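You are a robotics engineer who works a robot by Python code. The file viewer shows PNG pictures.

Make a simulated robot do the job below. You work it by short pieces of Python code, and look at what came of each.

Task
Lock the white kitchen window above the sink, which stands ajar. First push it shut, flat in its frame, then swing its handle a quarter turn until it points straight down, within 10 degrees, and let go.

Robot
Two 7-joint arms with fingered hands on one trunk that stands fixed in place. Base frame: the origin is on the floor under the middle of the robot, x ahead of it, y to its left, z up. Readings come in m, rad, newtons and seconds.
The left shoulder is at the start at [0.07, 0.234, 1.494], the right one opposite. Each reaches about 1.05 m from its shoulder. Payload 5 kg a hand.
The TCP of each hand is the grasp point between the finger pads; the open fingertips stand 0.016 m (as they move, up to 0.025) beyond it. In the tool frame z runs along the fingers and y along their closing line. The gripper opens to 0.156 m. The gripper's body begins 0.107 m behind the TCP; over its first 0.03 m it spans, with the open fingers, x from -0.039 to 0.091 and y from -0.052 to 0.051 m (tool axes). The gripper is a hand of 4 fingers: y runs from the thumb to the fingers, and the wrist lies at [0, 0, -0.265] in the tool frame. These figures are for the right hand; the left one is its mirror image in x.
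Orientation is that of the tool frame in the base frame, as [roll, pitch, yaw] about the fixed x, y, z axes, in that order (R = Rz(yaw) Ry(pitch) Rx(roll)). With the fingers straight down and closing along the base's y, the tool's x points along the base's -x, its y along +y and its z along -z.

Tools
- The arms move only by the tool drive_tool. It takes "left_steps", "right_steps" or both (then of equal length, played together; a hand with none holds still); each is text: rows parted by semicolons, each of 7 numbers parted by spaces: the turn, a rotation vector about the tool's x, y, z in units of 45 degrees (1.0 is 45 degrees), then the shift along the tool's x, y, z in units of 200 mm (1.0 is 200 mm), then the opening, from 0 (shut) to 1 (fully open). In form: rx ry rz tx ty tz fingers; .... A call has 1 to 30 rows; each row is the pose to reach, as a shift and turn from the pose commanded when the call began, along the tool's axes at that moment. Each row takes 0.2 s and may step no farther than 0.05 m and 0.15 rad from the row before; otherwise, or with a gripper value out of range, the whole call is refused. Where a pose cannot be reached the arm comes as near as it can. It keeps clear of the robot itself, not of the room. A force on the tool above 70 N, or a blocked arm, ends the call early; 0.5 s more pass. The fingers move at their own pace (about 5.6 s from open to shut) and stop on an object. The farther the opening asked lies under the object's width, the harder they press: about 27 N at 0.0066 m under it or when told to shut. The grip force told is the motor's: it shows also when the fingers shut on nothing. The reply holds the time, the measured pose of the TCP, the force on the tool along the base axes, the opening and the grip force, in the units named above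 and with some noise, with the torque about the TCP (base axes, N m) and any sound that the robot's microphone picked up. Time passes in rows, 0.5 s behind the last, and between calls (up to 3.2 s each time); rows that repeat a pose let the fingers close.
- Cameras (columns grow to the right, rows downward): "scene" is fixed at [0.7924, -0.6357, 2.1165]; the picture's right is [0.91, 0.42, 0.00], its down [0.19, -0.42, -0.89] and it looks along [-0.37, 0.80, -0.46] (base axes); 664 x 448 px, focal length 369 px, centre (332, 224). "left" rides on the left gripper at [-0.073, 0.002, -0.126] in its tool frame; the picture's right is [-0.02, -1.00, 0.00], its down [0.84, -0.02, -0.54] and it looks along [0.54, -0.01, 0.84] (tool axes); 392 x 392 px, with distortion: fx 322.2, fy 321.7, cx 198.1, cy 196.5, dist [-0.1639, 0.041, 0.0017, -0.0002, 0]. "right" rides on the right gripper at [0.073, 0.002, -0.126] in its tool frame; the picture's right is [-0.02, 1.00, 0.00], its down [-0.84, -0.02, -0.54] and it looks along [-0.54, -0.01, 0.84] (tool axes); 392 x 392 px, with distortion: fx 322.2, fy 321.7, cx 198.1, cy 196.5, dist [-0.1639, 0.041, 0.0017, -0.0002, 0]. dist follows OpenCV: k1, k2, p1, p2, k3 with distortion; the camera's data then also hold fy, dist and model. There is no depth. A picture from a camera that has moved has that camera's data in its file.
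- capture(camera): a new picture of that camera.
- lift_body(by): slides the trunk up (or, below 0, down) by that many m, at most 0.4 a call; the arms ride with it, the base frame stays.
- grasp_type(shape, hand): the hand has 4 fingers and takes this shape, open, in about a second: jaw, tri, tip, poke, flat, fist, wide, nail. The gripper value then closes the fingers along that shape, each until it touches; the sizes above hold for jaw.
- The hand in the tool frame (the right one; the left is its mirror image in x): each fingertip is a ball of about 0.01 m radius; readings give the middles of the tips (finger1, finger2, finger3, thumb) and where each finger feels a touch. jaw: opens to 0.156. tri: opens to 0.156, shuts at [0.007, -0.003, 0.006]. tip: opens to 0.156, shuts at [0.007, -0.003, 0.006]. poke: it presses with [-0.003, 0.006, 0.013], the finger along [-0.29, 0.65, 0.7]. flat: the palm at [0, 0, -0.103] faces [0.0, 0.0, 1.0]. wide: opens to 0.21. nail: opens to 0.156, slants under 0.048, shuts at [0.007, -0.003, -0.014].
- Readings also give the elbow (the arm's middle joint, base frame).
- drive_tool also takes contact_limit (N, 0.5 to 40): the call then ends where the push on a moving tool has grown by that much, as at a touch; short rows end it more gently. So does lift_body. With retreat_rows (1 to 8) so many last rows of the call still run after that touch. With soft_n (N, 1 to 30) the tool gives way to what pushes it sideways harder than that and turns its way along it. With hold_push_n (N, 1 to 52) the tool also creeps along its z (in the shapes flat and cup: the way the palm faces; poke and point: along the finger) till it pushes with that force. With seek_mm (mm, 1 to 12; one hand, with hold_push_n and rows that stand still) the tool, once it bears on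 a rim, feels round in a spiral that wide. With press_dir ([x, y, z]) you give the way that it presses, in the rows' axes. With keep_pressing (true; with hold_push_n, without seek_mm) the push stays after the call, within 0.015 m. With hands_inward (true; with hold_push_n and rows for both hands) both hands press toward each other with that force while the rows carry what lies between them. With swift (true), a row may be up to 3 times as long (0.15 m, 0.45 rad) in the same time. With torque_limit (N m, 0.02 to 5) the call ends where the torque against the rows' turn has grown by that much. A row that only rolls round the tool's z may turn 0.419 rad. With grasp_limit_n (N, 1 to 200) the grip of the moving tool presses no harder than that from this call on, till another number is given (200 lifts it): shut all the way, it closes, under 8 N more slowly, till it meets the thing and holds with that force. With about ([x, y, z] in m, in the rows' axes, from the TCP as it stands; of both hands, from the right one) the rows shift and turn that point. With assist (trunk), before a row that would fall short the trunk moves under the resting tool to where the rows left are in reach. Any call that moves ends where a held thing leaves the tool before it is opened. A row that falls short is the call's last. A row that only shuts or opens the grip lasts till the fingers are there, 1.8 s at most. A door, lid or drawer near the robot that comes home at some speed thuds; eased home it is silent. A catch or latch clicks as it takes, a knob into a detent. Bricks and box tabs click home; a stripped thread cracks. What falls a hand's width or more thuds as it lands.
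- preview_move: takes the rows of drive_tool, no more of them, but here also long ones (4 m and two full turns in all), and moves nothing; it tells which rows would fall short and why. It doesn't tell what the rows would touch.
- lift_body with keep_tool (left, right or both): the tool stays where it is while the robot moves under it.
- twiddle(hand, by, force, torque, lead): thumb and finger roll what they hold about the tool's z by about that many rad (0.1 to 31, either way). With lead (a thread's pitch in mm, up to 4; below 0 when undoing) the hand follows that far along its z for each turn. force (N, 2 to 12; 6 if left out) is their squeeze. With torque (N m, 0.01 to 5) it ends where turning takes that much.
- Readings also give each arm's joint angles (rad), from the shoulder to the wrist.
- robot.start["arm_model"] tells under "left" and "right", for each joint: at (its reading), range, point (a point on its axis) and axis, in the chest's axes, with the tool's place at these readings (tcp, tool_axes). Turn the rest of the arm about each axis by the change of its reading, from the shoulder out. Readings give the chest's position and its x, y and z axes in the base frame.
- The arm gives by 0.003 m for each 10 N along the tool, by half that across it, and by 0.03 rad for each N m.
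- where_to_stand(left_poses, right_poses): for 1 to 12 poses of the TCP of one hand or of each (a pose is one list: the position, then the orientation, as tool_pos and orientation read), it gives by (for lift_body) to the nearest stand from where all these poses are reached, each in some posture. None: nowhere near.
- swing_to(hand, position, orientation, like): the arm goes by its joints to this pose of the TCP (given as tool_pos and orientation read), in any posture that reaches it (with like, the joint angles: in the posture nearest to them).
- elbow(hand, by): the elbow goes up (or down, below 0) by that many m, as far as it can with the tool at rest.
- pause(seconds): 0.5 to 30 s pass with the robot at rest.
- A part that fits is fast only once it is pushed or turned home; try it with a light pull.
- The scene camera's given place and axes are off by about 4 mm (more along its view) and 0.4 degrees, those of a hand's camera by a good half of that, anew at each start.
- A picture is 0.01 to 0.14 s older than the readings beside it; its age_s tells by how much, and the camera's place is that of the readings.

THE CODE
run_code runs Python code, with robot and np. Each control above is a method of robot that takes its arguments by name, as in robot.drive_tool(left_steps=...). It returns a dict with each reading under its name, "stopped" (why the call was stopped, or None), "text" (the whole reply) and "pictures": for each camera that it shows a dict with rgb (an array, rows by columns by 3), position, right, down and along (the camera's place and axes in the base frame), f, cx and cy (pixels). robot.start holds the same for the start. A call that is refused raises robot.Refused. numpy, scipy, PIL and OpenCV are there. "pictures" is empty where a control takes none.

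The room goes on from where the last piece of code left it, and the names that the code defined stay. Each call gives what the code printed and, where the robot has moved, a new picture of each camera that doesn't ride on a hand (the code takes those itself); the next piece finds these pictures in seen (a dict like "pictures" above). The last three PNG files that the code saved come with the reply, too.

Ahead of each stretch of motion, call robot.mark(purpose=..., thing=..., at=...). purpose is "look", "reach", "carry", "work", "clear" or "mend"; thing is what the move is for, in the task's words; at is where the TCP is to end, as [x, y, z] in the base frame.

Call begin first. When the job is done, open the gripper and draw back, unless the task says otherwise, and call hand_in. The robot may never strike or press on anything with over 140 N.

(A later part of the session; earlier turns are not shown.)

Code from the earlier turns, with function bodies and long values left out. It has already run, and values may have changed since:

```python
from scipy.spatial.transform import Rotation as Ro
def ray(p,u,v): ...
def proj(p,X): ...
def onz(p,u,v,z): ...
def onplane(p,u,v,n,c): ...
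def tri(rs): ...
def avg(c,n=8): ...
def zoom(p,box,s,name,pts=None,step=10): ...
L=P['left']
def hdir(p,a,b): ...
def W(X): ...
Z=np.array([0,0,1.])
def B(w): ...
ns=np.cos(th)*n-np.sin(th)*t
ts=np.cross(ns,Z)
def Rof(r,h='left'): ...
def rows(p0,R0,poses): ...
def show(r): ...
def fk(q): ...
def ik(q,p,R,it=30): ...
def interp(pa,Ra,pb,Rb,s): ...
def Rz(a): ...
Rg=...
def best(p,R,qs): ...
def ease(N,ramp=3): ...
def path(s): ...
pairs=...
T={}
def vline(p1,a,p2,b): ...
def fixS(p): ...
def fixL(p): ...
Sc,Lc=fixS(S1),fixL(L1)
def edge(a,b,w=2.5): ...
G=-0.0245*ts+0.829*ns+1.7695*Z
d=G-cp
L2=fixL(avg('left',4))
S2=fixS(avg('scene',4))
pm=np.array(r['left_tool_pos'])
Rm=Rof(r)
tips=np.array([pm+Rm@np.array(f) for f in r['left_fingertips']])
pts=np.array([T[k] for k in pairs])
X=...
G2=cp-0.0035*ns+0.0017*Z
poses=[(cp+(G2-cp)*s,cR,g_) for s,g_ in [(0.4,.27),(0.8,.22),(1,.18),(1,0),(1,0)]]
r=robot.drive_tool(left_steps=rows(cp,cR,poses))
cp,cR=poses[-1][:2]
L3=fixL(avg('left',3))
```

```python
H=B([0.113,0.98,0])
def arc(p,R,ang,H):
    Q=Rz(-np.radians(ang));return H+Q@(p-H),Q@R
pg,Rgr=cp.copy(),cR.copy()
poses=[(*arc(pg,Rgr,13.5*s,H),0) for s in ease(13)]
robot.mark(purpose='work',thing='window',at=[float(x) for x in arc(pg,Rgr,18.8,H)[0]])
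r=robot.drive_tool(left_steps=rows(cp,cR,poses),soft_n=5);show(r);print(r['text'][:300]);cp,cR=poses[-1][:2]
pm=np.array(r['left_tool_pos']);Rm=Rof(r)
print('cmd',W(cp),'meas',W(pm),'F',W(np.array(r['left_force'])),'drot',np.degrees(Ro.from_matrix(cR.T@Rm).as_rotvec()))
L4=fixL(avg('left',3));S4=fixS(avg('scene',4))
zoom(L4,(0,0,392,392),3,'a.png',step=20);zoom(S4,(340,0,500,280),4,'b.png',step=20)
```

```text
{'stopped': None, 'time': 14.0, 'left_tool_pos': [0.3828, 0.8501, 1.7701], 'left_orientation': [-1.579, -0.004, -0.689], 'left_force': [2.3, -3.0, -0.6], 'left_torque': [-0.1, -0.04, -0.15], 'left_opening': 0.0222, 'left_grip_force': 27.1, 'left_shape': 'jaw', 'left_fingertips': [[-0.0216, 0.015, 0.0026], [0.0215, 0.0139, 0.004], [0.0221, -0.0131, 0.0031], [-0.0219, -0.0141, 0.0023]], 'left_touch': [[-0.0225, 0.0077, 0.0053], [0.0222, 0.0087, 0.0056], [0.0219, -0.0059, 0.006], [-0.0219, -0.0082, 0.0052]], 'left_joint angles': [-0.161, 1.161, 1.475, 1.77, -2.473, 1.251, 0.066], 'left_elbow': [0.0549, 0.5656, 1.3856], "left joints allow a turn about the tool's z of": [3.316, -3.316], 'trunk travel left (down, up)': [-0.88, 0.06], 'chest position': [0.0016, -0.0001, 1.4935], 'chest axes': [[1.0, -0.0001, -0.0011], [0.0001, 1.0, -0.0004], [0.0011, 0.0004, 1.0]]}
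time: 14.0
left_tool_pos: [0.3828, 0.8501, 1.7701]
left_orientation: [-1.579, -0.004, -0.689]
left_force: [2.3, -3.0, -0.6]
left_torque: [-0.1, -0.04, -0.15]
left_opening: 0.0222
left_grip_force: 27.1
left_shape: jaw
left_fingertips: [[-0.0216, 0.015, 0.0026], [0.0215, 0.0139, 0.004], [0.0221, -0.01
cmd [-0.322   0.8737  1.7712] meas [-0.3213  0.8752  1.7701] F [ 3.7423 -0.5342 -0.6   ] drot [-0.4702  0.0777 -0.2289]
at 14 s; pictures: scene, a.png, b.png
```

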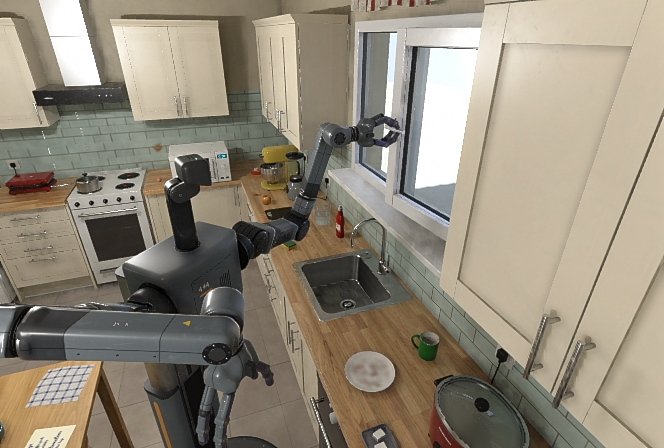

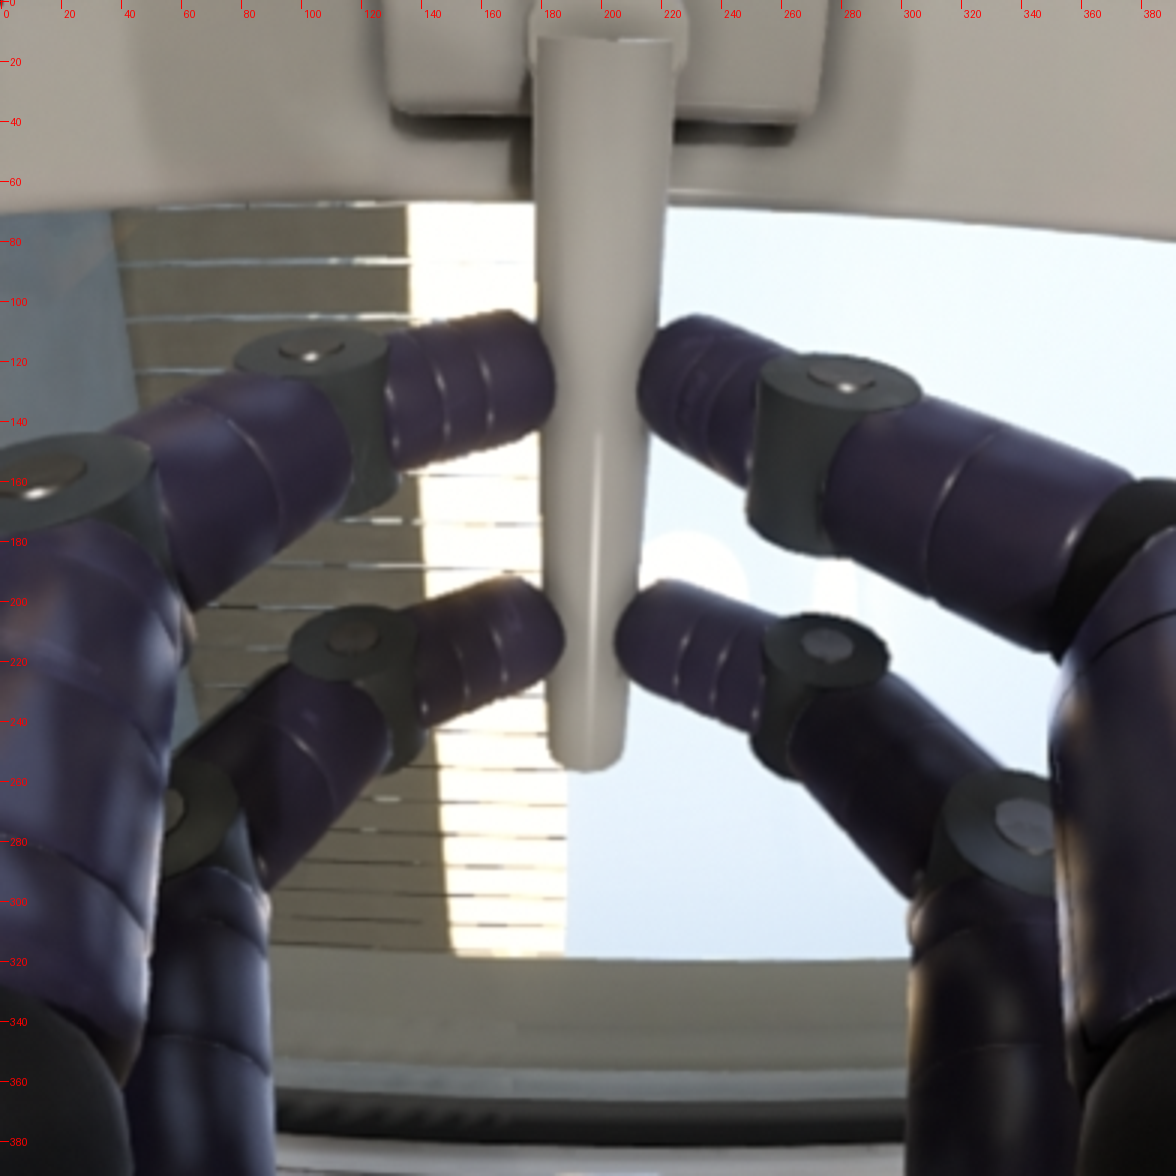

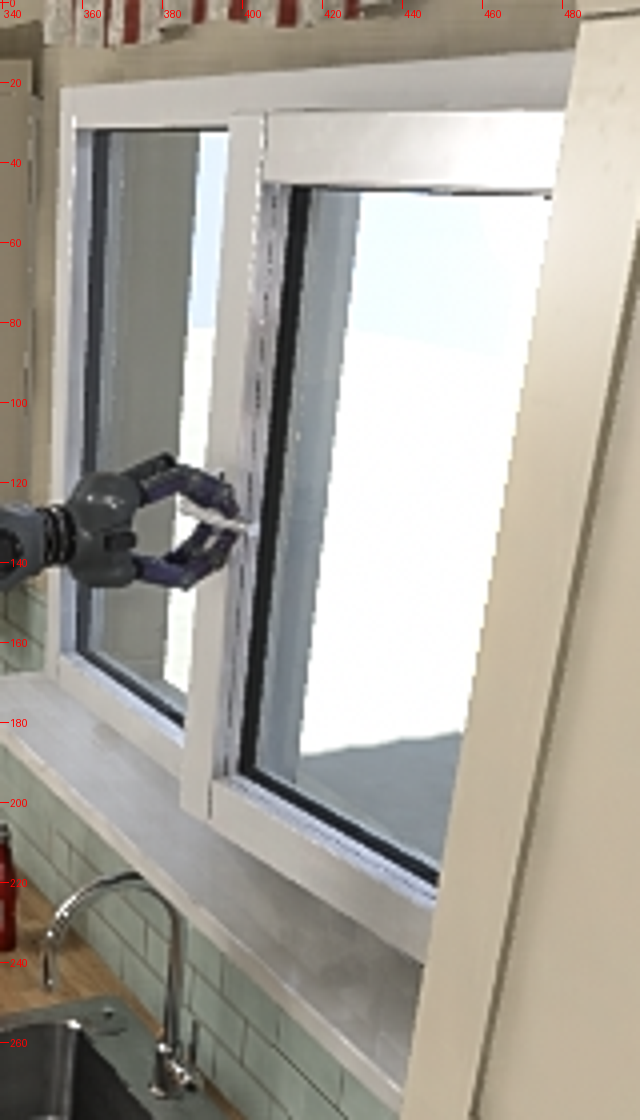

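```python
H=B([0.113,0.972,0])
poses=[(*arc(cp,cR,7.0*s,H),0) for s in np.linspace(0,1,19)[1:]]
r=robot.drive_tool(left_steps=rows(cp,cR,poses),contact_limit=16);show(r)
pm=np.array(r['left_tool_pos']);Rm=Rof(r)
print('meas',W(pm),'F',W(np.array(r['left_force'])),'yaw',np.degrees(r['left_orientation'][2]))
L5=fixL(avg('left',3));S5=fixS(avg('scene',4))
zoom(L5,(0,0,392,392),3,'a.png',step=20);zoom(S5,(340,0,500,280),4,'b.png',step=20)
```

```text
{'stopped': 'stopped in row 9 (left hand): the held thing left the tool; the commanded pose is now the measured one', 'time': 16.0, 'left_tool_pos': [0.3948, 0.8734, 1.7719], 'left_orientation': [-1.575, 0.0, -0.745], 'left_force': [0.2, 0.3, 0.5], 'left_torque': [0.02, -0.01, -0.02], 'left_opening': 0.0094, 'left_grip_force': 0.0, 'left_shape': 'jaw', 'left_fingertips': [[-0.0234, 0.0096, 0.0058], [0.022, 0.0111, 0.0057], [0.0224, -0.0105, 0.0054], [-0.0215, -0.0132, 0.0048]], 'left_joint angles': [-0.148, 1.183, 1.457, 1.669, -2.403, 1.187, -0.005], 'left_elbow': [0.0572, 0.5709, 1.389], "left joints allow a turn about the tool's z of": [3.142, -3.491], 'trunk travel left (down, up)': [-0.879, 0.061], 'chest position': [0.0011, 0.0, 1.4935], 'chest axes': [[1.0, 0.0002, -0.0007], [-0.0002, 1.0, -0.0004], [0.0007, 0.0004, 1.0]], 'heard': 'thud', 'stopped in row 9 (left hand)': 'the held thing left the tool; the commanded pose is now the measured one'}
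meas [-0.329   0.9002  1.7719] F [-0.067   0.3543  0.5   ] yaw -42.68535573724633
at 16 s; pictures: scene, a.png, b.png
```

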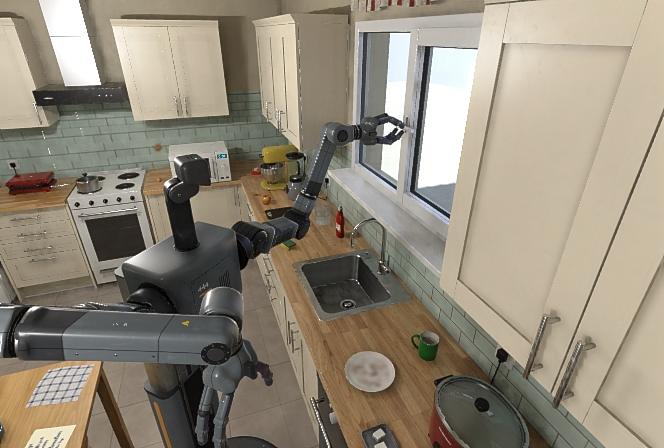

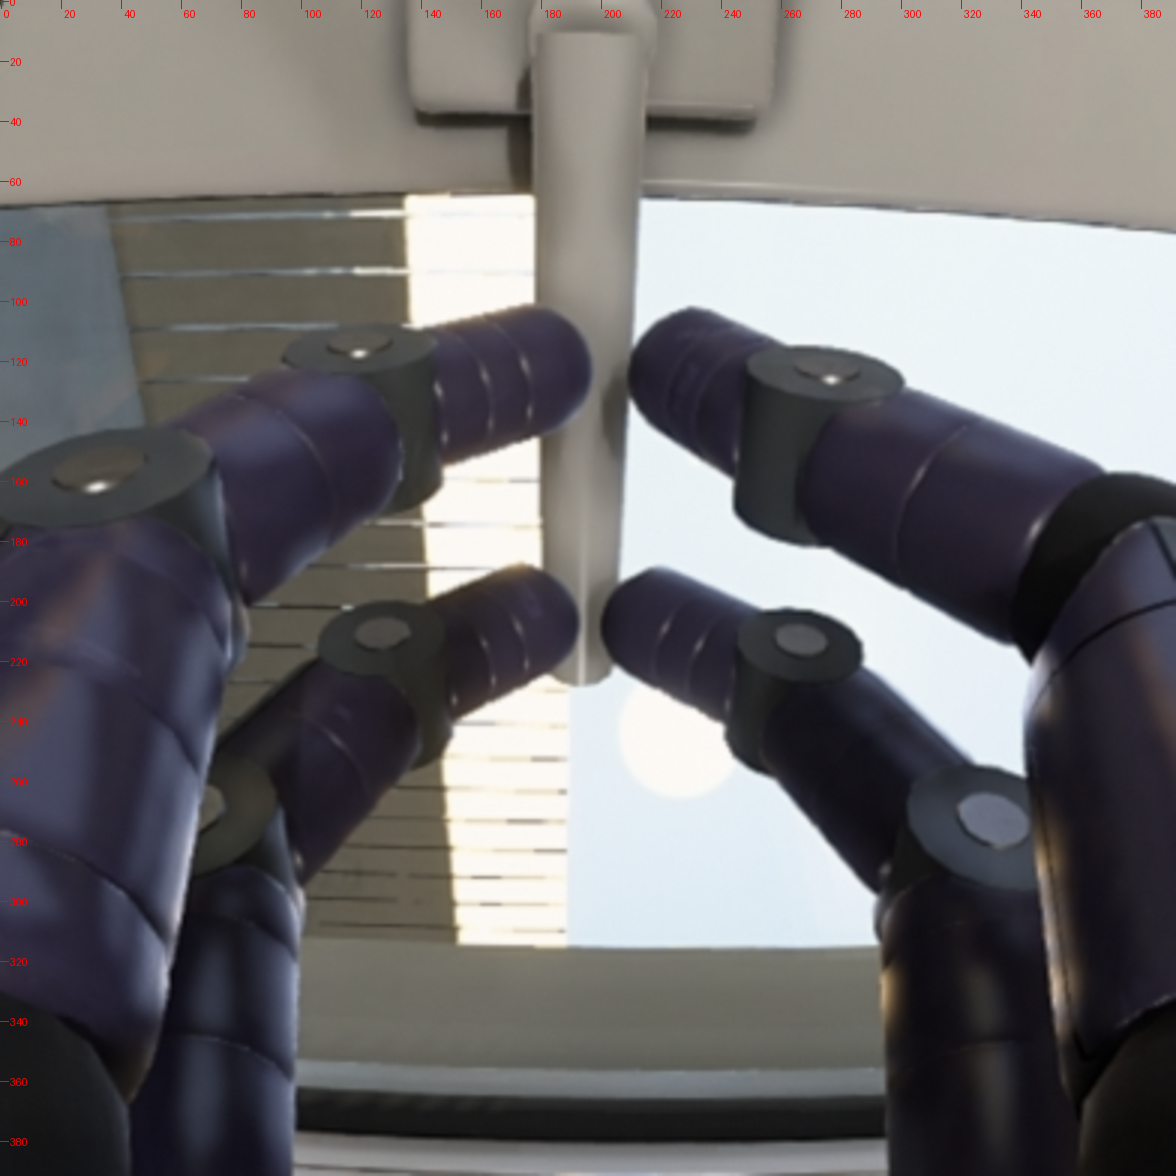

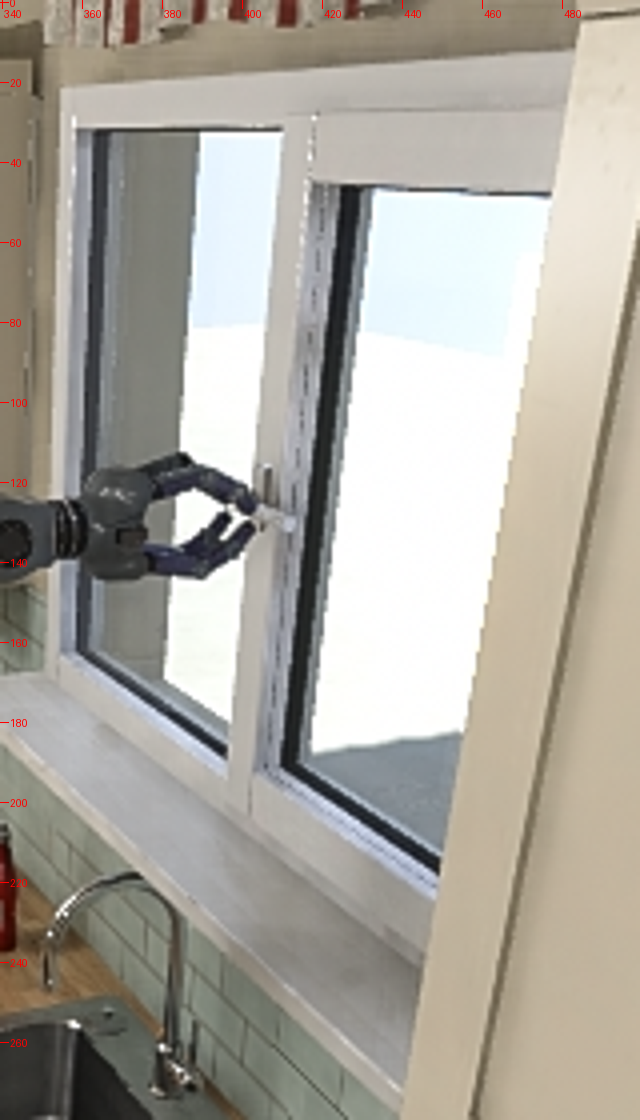

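```python
from scipy.optimize import least_squares
zoom(L5,(120,0,280,130),7,'a.png');zoom(L2,(120,0,280,130),7,'b.png');zoom(S5,(370,100,450,230),9,'c.png')
ptsS={}
obs=[((230,151.3),(206,13),(196,10.3)),((220,266.8),(198.5,263),(192.5,227.7)),((186,142),(131,38.5),(138,36.5)),((263.5,144),(276,42),(255.5,39))]
Xs=np.array([tri([ray(Lc,*a),ray(L2,*b)])[0] for a,b,c in obs]);U=np.array([c for a,b,c in obs])
Xst=vline(L2,(200,69.5),Lc,(200,154.5))
def res(x):
    Hh=B([0.113,x[1],0]);Q=Rz(-np.radians(x[0]))
    Y=(Xs-Hh)@Q.T+Hh+[0,0,x[2]]
    return np.r_[(proj(L5,Y)-U).ravel(),proj(L5,Q@(Xst-Hh)+Hh)[0,1]-64.5]
o=least_squares(res,[20,0.975,0]);print(o.x,o.fun)
Hh=B([0.113,o.x[1],0]);Q=Rz(-np.radians(o.x[0]))
piv0=-0.094*ts+0.833*ns+1.7686*Z
piv1=Q@(piv0-Hh)+Hh+[0,0,o.x[2]];ns1=Q@ns;ts1=Q@ts
print('pivot',W(piv1),'tool',Rm.T@(piv1-pm),Rm.T@(piv1+0.07*ts1-pm),np.degrees(np.arctan2(ts1[1],ts1[0])))
g=S5['rgb'].astype(float).mean(2)
for nm,a_,b_ in [('gasket low',(412,193),(447,218)),('fixed gasket low',(360,163.5),(394,188))]:
    e=edge(a_,b_,2);print(nm,e,hdir(S5,e[0],e[1])[1],[W(onz(S5,*q,1.45)) for q in e[:2]])
print(proj(S5,np.array([piv1,piv1+0.118*ts1])))
```

```text
[20.2186  0.9728  0.0013] [ 0.1688 -0.0331 -0.447   0.0976  0.2328 -0.529  -0.0535  0.5837 -0.1015]
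pivot [-0.3982  0.9344  1.7699] tool [-0.0682  0.0018  0.0363] [0.0017 0.0018 0.0321] -46.118610535720904
gasket low ((412, np.float64(192.99161719591277)), (447, np.float64(217.02583158095987)), np.float64(0.11976772101074937)) -45.112968931824504 [array([-0.3632,  1.028 ,  1.45  ]), array([-0.0902,  1.0246,  1.45  ])]
fixed gasket low ((360, np.float64(163.69582364420734)), (394, np.float64(188.08037529625642)), np.float64(0.11151141572223418)) -44.956437361040884 [array([-0.8515,  0.9834,  1.45  ]), array([-0.4481,  0.9794,  1.45  ])]
[[396.4348 124.2226]
 [410.2651 130.2357]]
at 16 s; pictures: a.png, b.png, c.png
```

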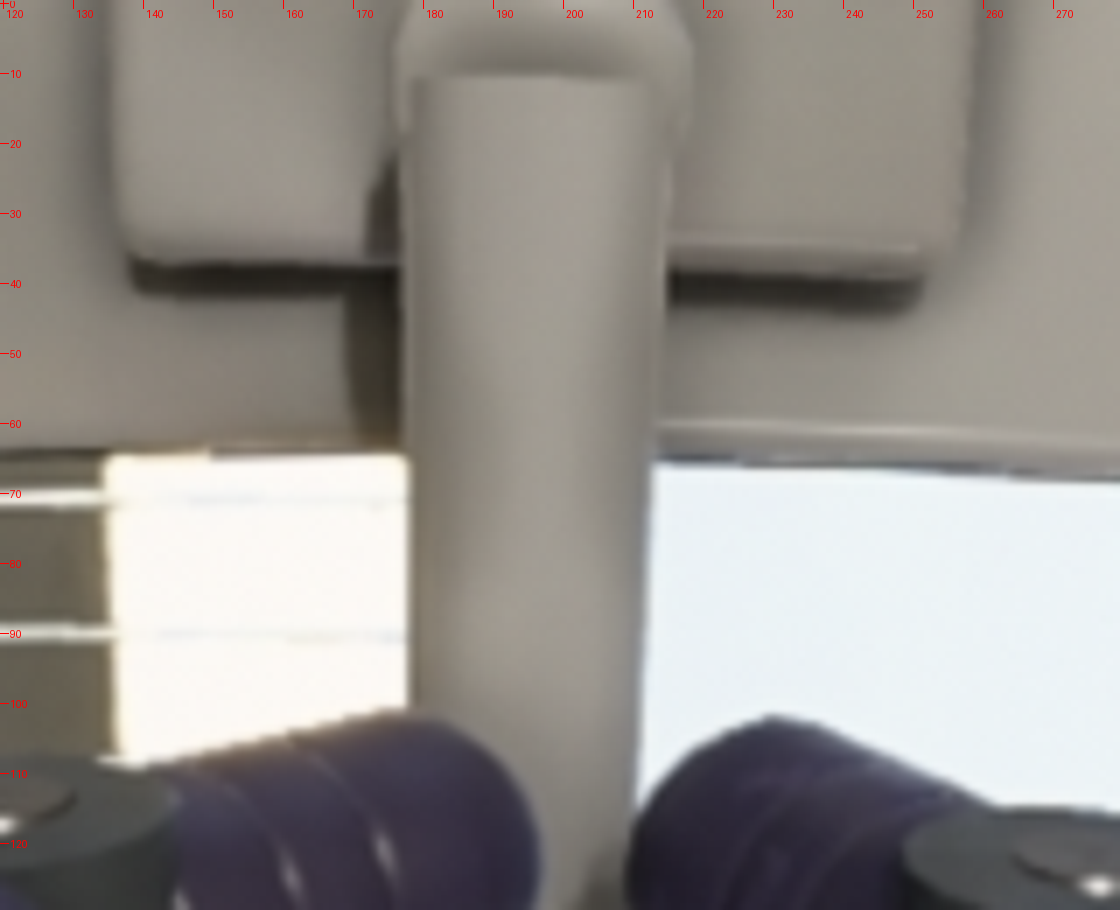

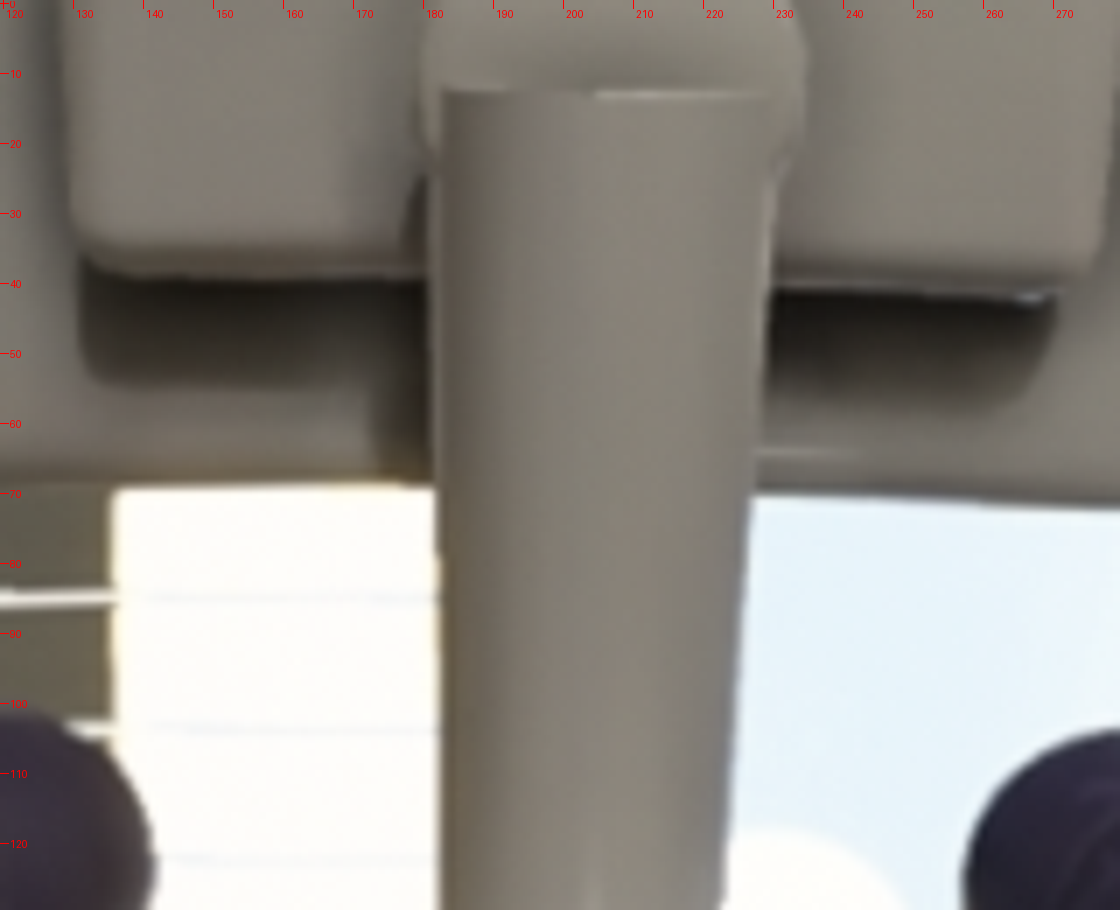

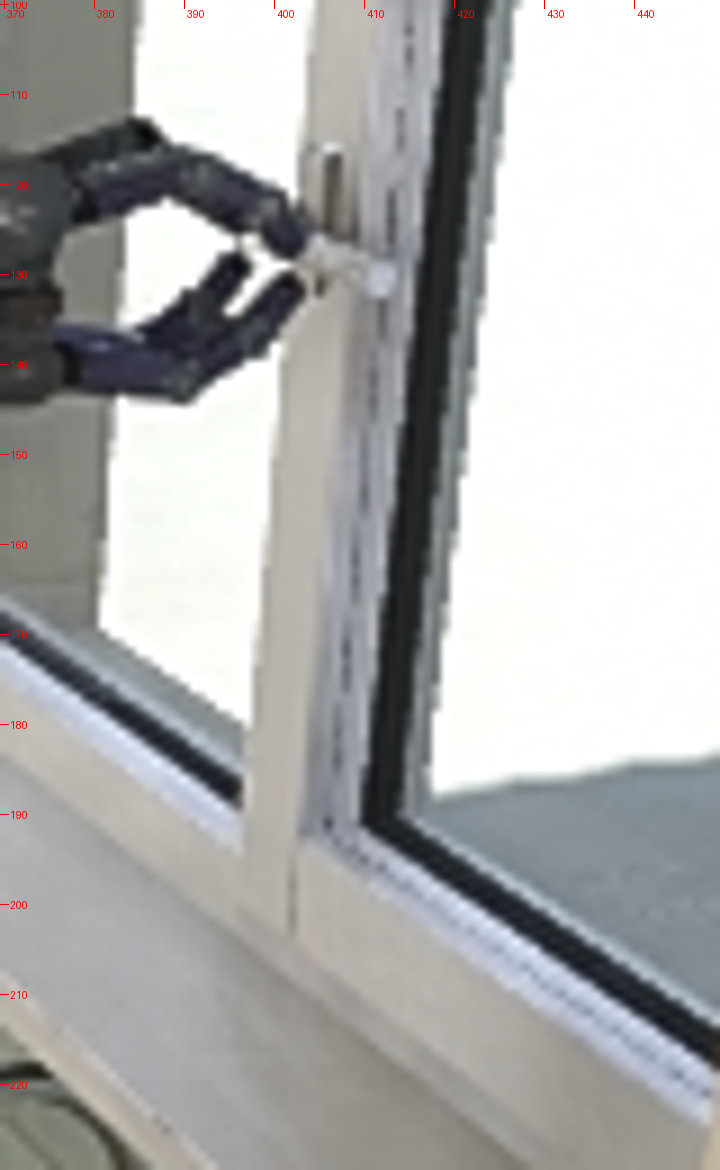

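```python
a=np.radians(44.8);nw=np.array([np.cos(a),np.sin(a),0]);tw=np.cross(nw,Z)
lev=piv1+0.07*ts1
Rw=np.stack([tw,-Z,nw],1)
G3=lev+0.003*tw-0.004*nw
cp,cR=pm.copy(),Rm.copy()
S_=[0.01,0.04,0.09,0.17,0.33,0.55,0.78,0.94,1.0]
poses=[(cp+(G3-cp)*s,interp(cp,cR,G3,Rw,(i+1)/len(S_))[1],min(0.25,0.10+0.04*i)) for i,s in enumerate(S_)]
robot.mark(purpose='mend',thing='window handle',at=[float(x) for x in G3])
r=robot.drive_tool(left_steps=rows(cp,cR,poses));show(r);cp,cR=poses[-1][:2]
def meas(k=6):
    rs=[robot.capture(camera='left') for i in range(k)]
    return rs
L6=fixL(avg('left',6))
pm=np.array(r['left_tool_pos']);Rm=Rof(r);print(W(pm),W(cp))
Xs1=(Xs-Hh)@Q.T+Hh+[0,0,o.x[2]]
tips=np.array([pm+Rm@np.array(f) for f in r['left_fingertips']])
zoom(L6,(0,0,392,392),3,'a.png',pts=proj(L6,np.vstack([Xs1,tips])),step=20)
print(robot.capture(camera='left').keys())
```

```text
{'stopped': None, 'time': 18.3, 'left_tool_pos': [0.4135, 0.8903, 1.7712], 'left_orientation': [-1.572, -0.005, -0.785], 'left_force': [0.9, 0.2, 0.6], 'left_torque': [0.01, -0.02, 0.01], 'left_opening': 0.0379, 'left_grip_force': 0.1, 'left_shape': 'jaw', 'left_fingertips': [[-0.0218, 0.029, 0.0072], [0.0225, 0.0294, 0.0076], [0.0223, -0.0295, 0.0068], [-0.0219, -0.0288, 0.0062]], 'left_joint angles': [-0.141, 1.211, 1.417, 1.576, -2.347, 1.112, -0.044], 'left_elbow': [0.0628, 0.5763, 1.4001], "left joints allow a turn about the tool's z of": [2.967, -3.491], 'trunk travel left (down, up)': [-0.879, 0.061], 'chest position': [-0.0, -0.0002, 1.494], 'chest axes': [[1.0, 0.0, 0.0], [0.0, 1.0, -0.0002], [0.0, 0.0002, 1.0]]}
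[-0.3275  0.9254  1.7712] [-0.3253  0.9283  1.7699]
dict_keys(['stopped', 'text', 'taken', 'pictures'])
at 18 s; pictures: scene, a.png
```

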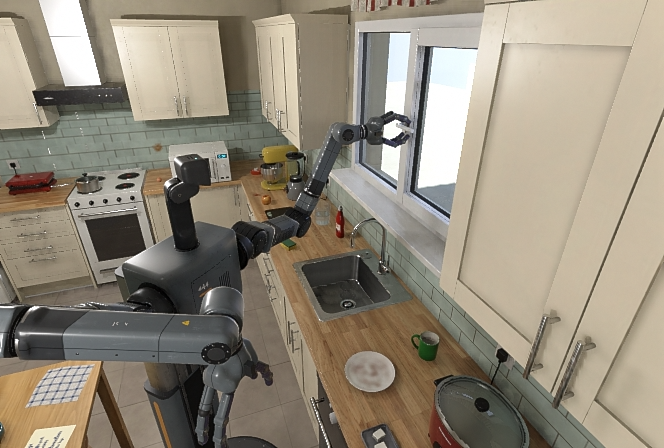

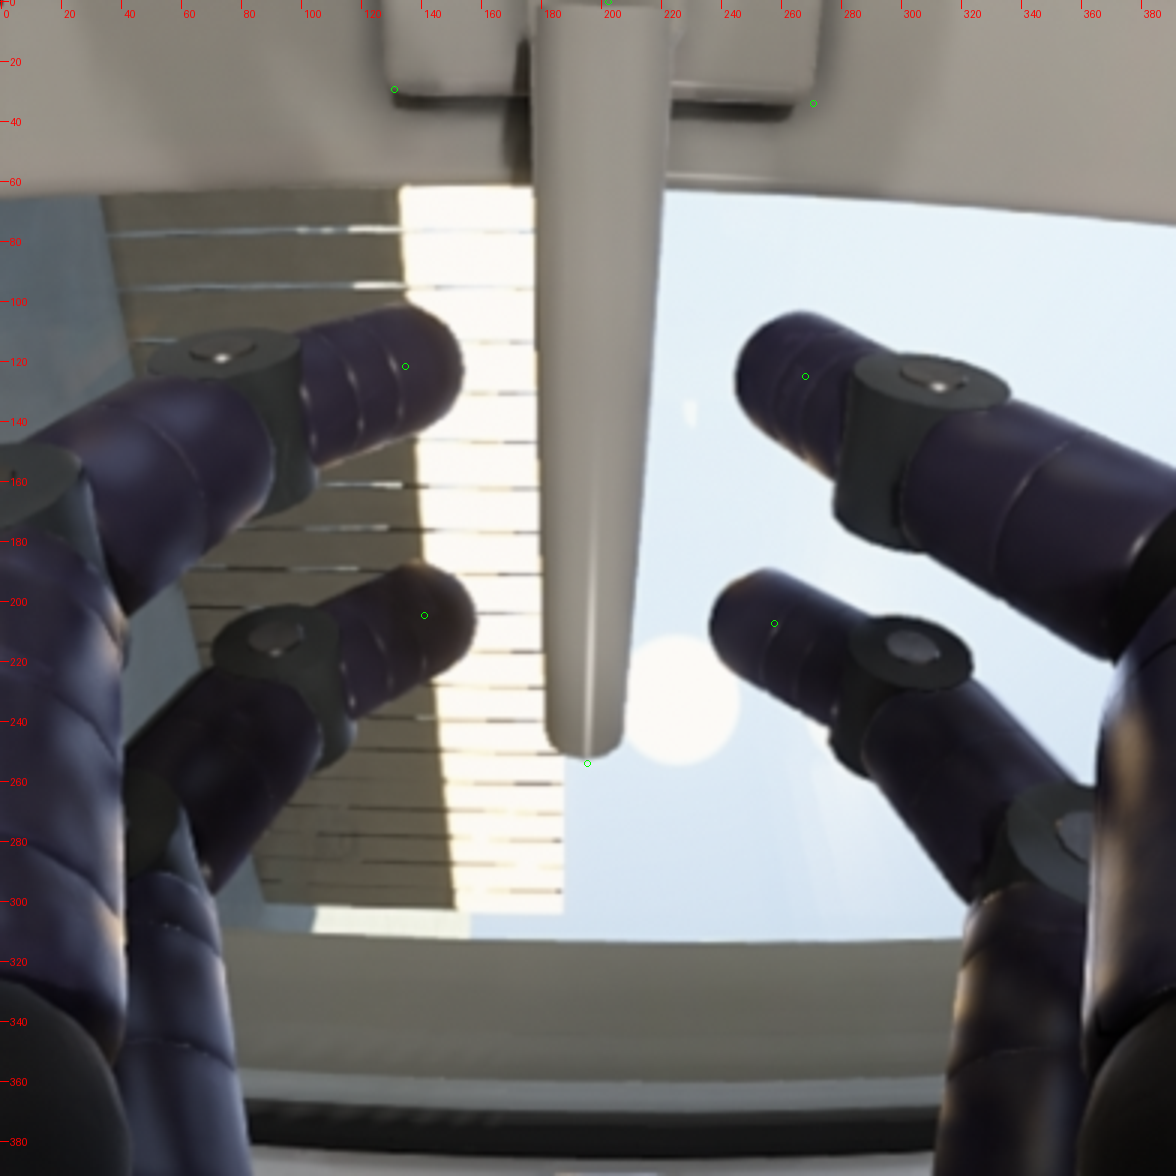

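```python
Rt0=Rof(robot.start)
CT=dict(position=np.array([-0.073,0.002,-0.126]),right=Rt0.T@L['right'],down=Rt0.T@L['down'],along=Rt0.T@L['along'],f=322.2,fy=321.7,cx=199.6,cy=194.0,dist=L['dist'])
Rs=np.stack([ts,-Z,ns],1);Xm=(Xs-piv0)@Rs;Xstm=(Xst-piv0)@Rs
def lw(p,v,u0,u1):
    g=p['rgb'].astype(float).mean(2)[v-1:v+2].mean(0);out=[]
    for u in (u0,u1):
        us=np.arange(u-5,u+6);d=np.abs(np.diff(g[us]))**2;out.append((d*(us[:-1]+.5)).sum()/d.sum())
    return out
def pose(U,vs):
    def res(x):
        Qq=Ro.from_rotvec([0,x[3],0]).as_matrix()
        return np.r_[(proj(CT,Xm@Qq.T+x[:3])-U).ravel(),proj(CT,Qq@Xstm+x[:3])[0,1]-vs,x[3]*30]
    o=least_squares(res,[-0.07,0,0,0]);return o.x,'z at TCP',round(o.x[2]-0.07*o.x[3],4),np.abs(o.fun).max().round(2)
print('L2',pose(np.array([b for a,b,c in obs]),69.5),np.diff(lw(L2,92,182,225)))
print('L3',pose(np.array([(201,12.3),(195,257),(130.5,37),(272,40.5)]),67.7),np.diff(lw(L3,92,179,221)))
print('L6',pose(np.array([(200,1.3),(194,252),(130,30.5),(271,34)]),62),np.diff(lw(L6,88,178,219)))
```

```text
L2 (array([-0.069 , -0.0009,  0.0017, -0.0067]), 'z at TCP', np.float64(0.0021), np.float64(1.23)) [43.0587]
L3 (array([-0.0691,  0.0006,  0.0059, -0.0084]), 'z at TCP', np.float64(0.0065), np.float64(1.88)) [42.1579]
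L6 (array([-0.0725,  0.001 ,  0.0077,  0.0064]), 'z at TCP', np.float64(0.0073), np.float64(1.8)) [41.5497]
at 18 s; pictures: none, as the robot has not moved
```

```python
cp=L6['position']-cR@np.array([-0.073,0.002,-0.126]);print(W(cp))
G4=cp+0.006*nw-0.0006*Z
poses=[(cp+(G4-cp)*s,cR,g_) for s,g_ in [(0.4,.23),(0.8,.2),(1,.17),(1,0),(1,0)]]
robot.mark(purpose='mend',thing='window handle',at=[float(x) for x in G4])
r=robot.drive_tool(left_steps=rows(cp,cR,poses));show(r);cp,cR=poses[-1][:2]
L7=fixL(avg('left',3))
print('F',W(np.array(r['left_mean force'])))
zoom(L7,(0,0,392,392),3,'a.png',step=20)
```

```text
[-0.325   0.9259  1.7709]
{'stopped': None, 'time': 19.7, 'left_tool_pos': [0.4193, 0.8925, 1.7698], 'left_orientation': [-1.57, -0.006, -0.785], 'left_force': [0.4, 0.4, -0.6], 'left_mean force': [0.29, -0.12, -0.28], 'left_torque': [0.01, -0.01, -0.01], 'left_opening': 0.0243, 'left_grip_force': 27.3, 'left_shape': 'jaw', 'left_fingertips': [[-0.0216, 0.0147, 0.003], [0.0219, 0.0139, 0.0033], [0.0219, -0.0146, 0.0029], [-0.0214, -0.0166, 0.0029]], 'left_touch': [[-0.0231, 0.008, 0.0027], [0.022, 0.0077, 0.0038], [0.0215, -0.009, 0.0033], [-0.0223, -0.009, 0.0024]], 'left_joint angles': [-0.141, 1.216, 1.405, 1.56, -2.347, 1.096, -0.044], 'left_elbow': [0.0624, 0.5759, 1.404], "left joints allow a turn about the tool's z of": [2.967, -3.491], 'trunk travel left (down, up)': [-0.879, 0.061], 'chest position': [0.0002, -0.0001, 1.494], 'chest axes': [[1.0, 0.0, -0.0001], [0.0, 1.0, -0.0002], [0.0001, 0.0002, 1.0]]}
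F [ 0.2912  0.1172 -0.28  ]
at 20 s; pictures: scene, a.png
```

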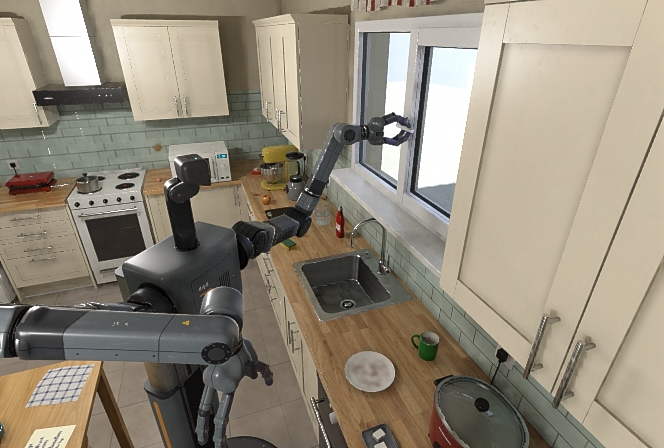

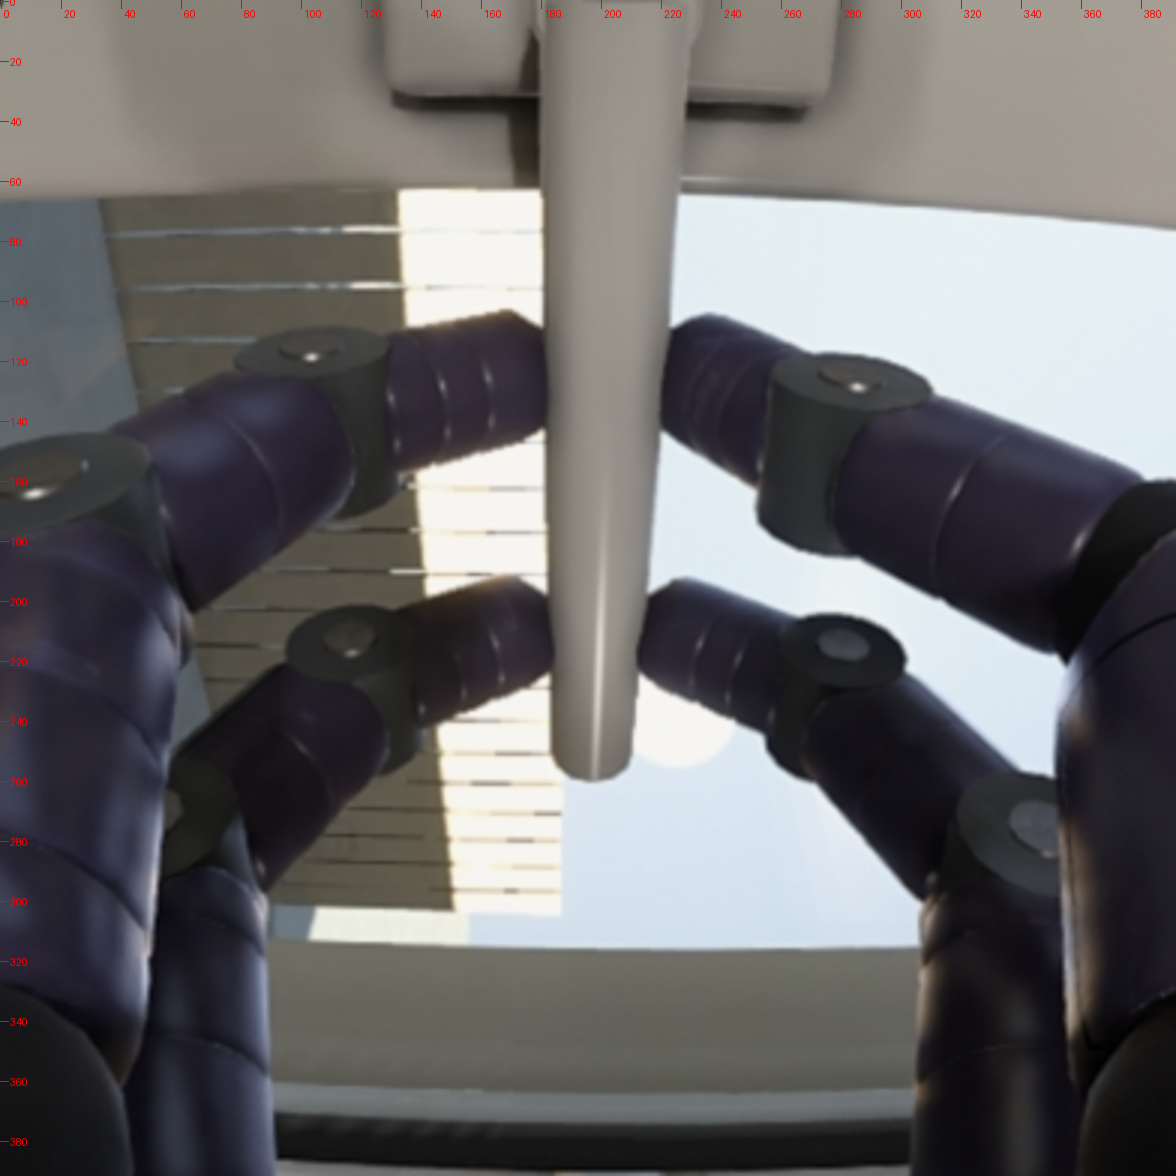

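```python
poses=[(cp+0.001*i*nw,cR,0) for i in range(1,11)]
robot.mark(purpose='work',thing='window',at=[float(x) for x in cp+0.005*nw])
r=robot.drive_tool(left_steps=rows(cp,cR,poses),contact_limit=8);show(r)
L8=fixL(avg('left',4));S8=fixS(avg('scene',4))
pm=np.array(r['left_tool_pos']);Rm=Rof(r)
print('moved',W(pm-cp),W(L8['position']-L7['position']),'F',W(np.array(r['left_force'])))
zoom(L8,(0,0,392,392),3,'a.png',step=20);zoom(S8,(370,100,450,230),9,'c.png')
```

```text
{'stopped': "stopped in row 7 (left hand): the force on the tool changed by as much as was asked; the commanded pose now lies on the row's line, as far along as the tool got", 'time': 21.6, 'left_tool_pos': [0.4195, 0.8927, 1.77], 'left_orientation': [-1.57, -0.006, -0.785], 'left_force': [-2.4, -2.8, 0.0], 'left_torque': [-0.01, -0.06, 0.04], 'left_opening': 0.024, 'left_grip_force': 27.5, 'left_shape': 'jaw', 'left_fingertips': [[-0.0216, 0.0147, 0.003], [0.0219, 0.0139, 0.0033], [0.0219, -0.0146, 0.0029], [-0.0223, -0.0149, 0.0031]], 'left_touch': [[-0.0218, 0.0074, 0.0028], [0.0223, 0.0079, 0.0028], [0.0223, -0.0089, 0.0027], [-0.0216, -0.0088, 0.0027]], 'left_joint angles': [-0.14, 1.218, 1.401, 1.555, -2.346, 1.093, -0.044], 'left_elbow': [0.0622, 0.5707, 1.4012], "left joints allow a turn about the tool's z of": [2.967, -3.491], 'trunk travel left (down, up)': [-0.879, 0.061], 'chest position': [-0.0014, -0.0006, 1.4938], 'chest axes': [[1.0, 0.0, 0.0005], [0.0, 1.0, 0.0006], [-0.0005, -0.0006, 1.0]], 'stopped in row 7 (left hand)': "the force on the tool changed by as much as was asked; the commanded pose now lies on the row's line, as far along as the tool got"}
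moved [ 0.     -0.0006 -0.0003] [-0.0001  0.0004  0.0002] F [ 0.2443 -3.6797  0.    ]
at 22 s; pictures: scene, a.png, c.png
```

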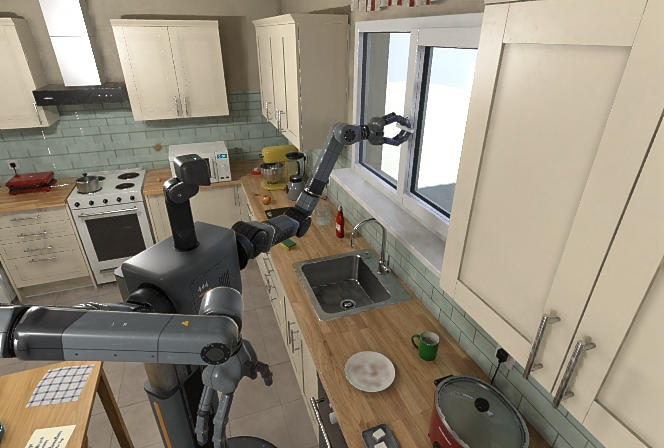

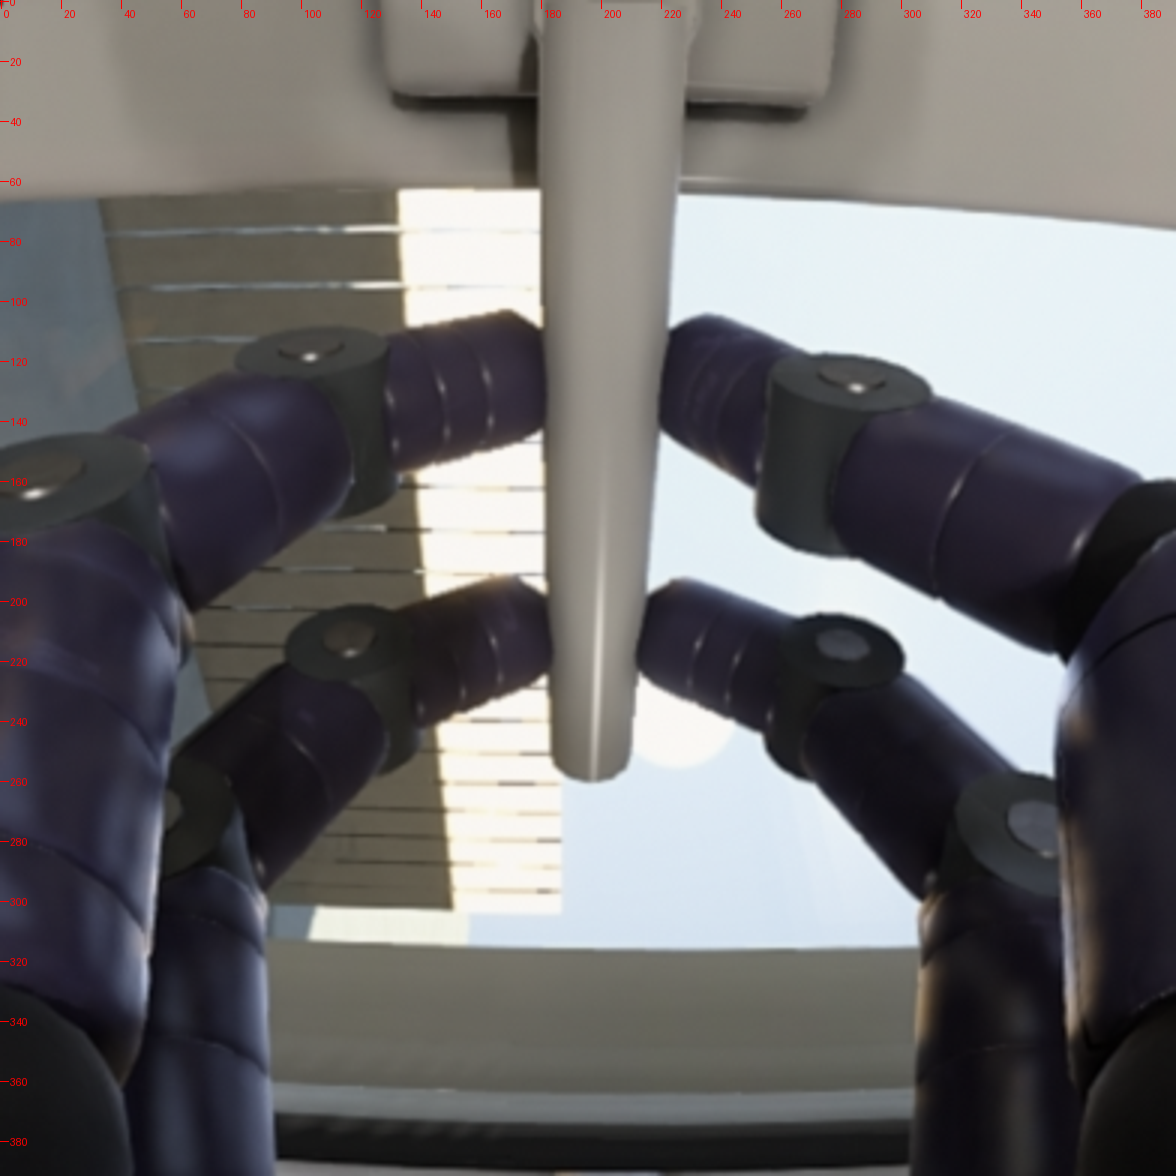

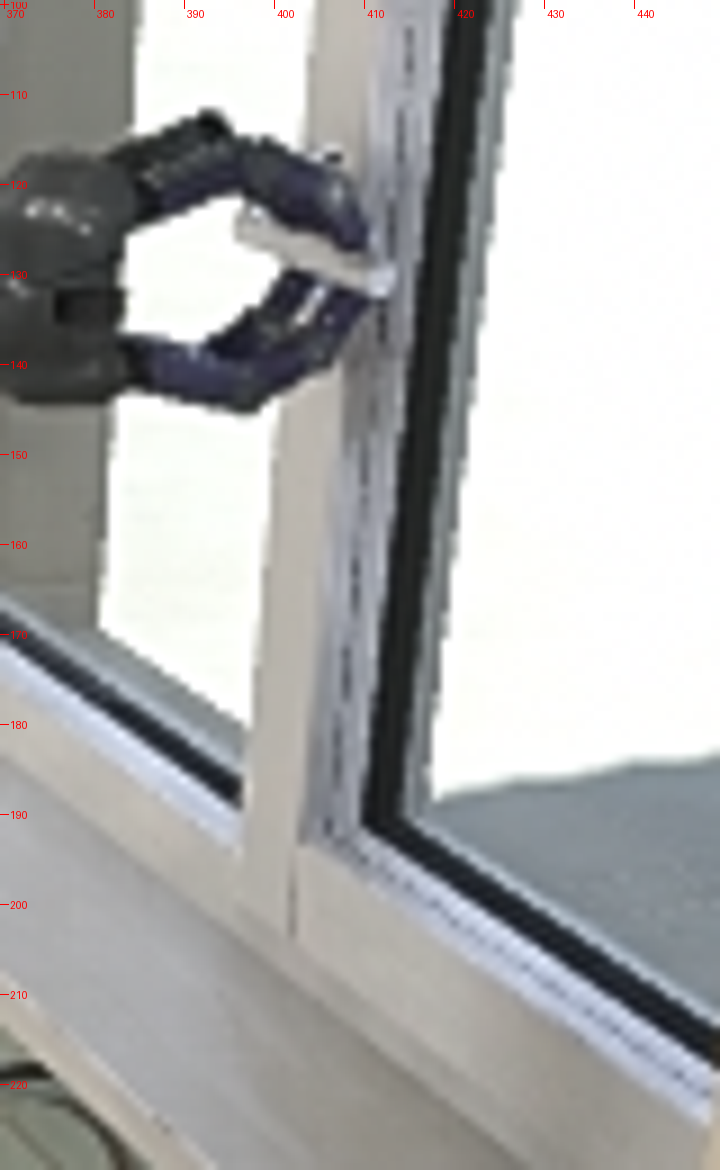

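```python
pv=np.array([-0.073,-0.0003,0.003])
angs=np.radians(90.3)*ease(20)
rel=[(pv-Rz(a)@pv,Rz(a),0) for a in angs]
st=rows(np.zeros(3),np.eye(3),rel)
print(robot.preview_move(left_steps=st)['text'])
cp=pm.copy();pivW=cp+cR@pv
robot.mark(purpose='work',thing='window handle',at=[float(x) for x in cp+cR@rel[-1][0]])
r=robot.drive_tool(left_steps=st,torque_limit=2.5);show(r)
cp,cR=cp+cR@rel[-1][0],cR@rel[-1][1]
L9=fixL(avg('left',4));S9=fixS(avg('scene',4))
pm=np.array(r['left_tool_pos']);Rm=Rof(r)
print('err',W(pm-cp),'F',W(np.array(r['left_force'])),'T',W(np.array(r['left_torque'])),'tool x',W(Rm[:,0]))
zoom(L9,(0,0,392,392),3,'a.png',step=20);zoom(S9,(360,90,450,220),9,'c.png')
```

```text
every row is in reach
left fingertips at the last pose, as now bent (base frame): [[0.362, 0.959, 1.718], [0.362, 0.96, 1.674], [0.382, 0.939, 1.674], [0.382, 0.939, 1.718]]
{'stopped': 'stopped in row 13 (left hand): the torque grew by the amount asked; the commanded pose is now the measured one', 'time': 25.4, 'left_tool_pos': [0.4001, 0.8943, 1.7405], 'left_orientation': [-1.479, 0.831, -0.745], 'left_force': [4.4, -14.8, 5.9], 'left_torque': [-1.16, -1.22, -0.35], 'left_opening': 0.0205, 'left_grip_force': 27.1, 'left_shape': 'jaw', 'left_fingertips': [[-0.0224, 0.0175, 0.0053], [0.0215, -0.0106, -0.0076], [0.0225, -0.032, 0.0077], [-0.0235, -0.0061, 0.0001]], 'left_touch': [[-0.0263, 0.0142, 0.0105], None, [0.0234, -0.0267, 0.0093], [-0.0169, -0.0073, 0.0113]], 'left_joint angles': [-0.255, 1.096, 1.496, 1.611, -2.253, 0.981, -0.948], 'left_elbow': [0.0402, 0.5584, 1.3637], "left joints allow a turn about the tool's z of": [2.094, -4.538], 'trunk travel left (down, up)': [-0.879, 0.061], 'chest position': [0.0007, -0.0051, 1.4927], 'chest axes': [[1.0, 0.0001, -0.0004], [-0.0001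, 1.0, 0.0039], [0.0004, -0.0039, 1.0]], 'stopped in row 13 (left hand)': 'the torque grew by the amount asked; the commanded pose is now the measured one'}
err [ 0.0587 -0.0135  0.0432] F [13.4987 -7.4957  5.9   ] T [ 0.0248 -1.6833 -0.35  ] tool x [ 0.6738  0.0202 -0.7386]
at 25 s; pictures: scene, a.png, c.png
```

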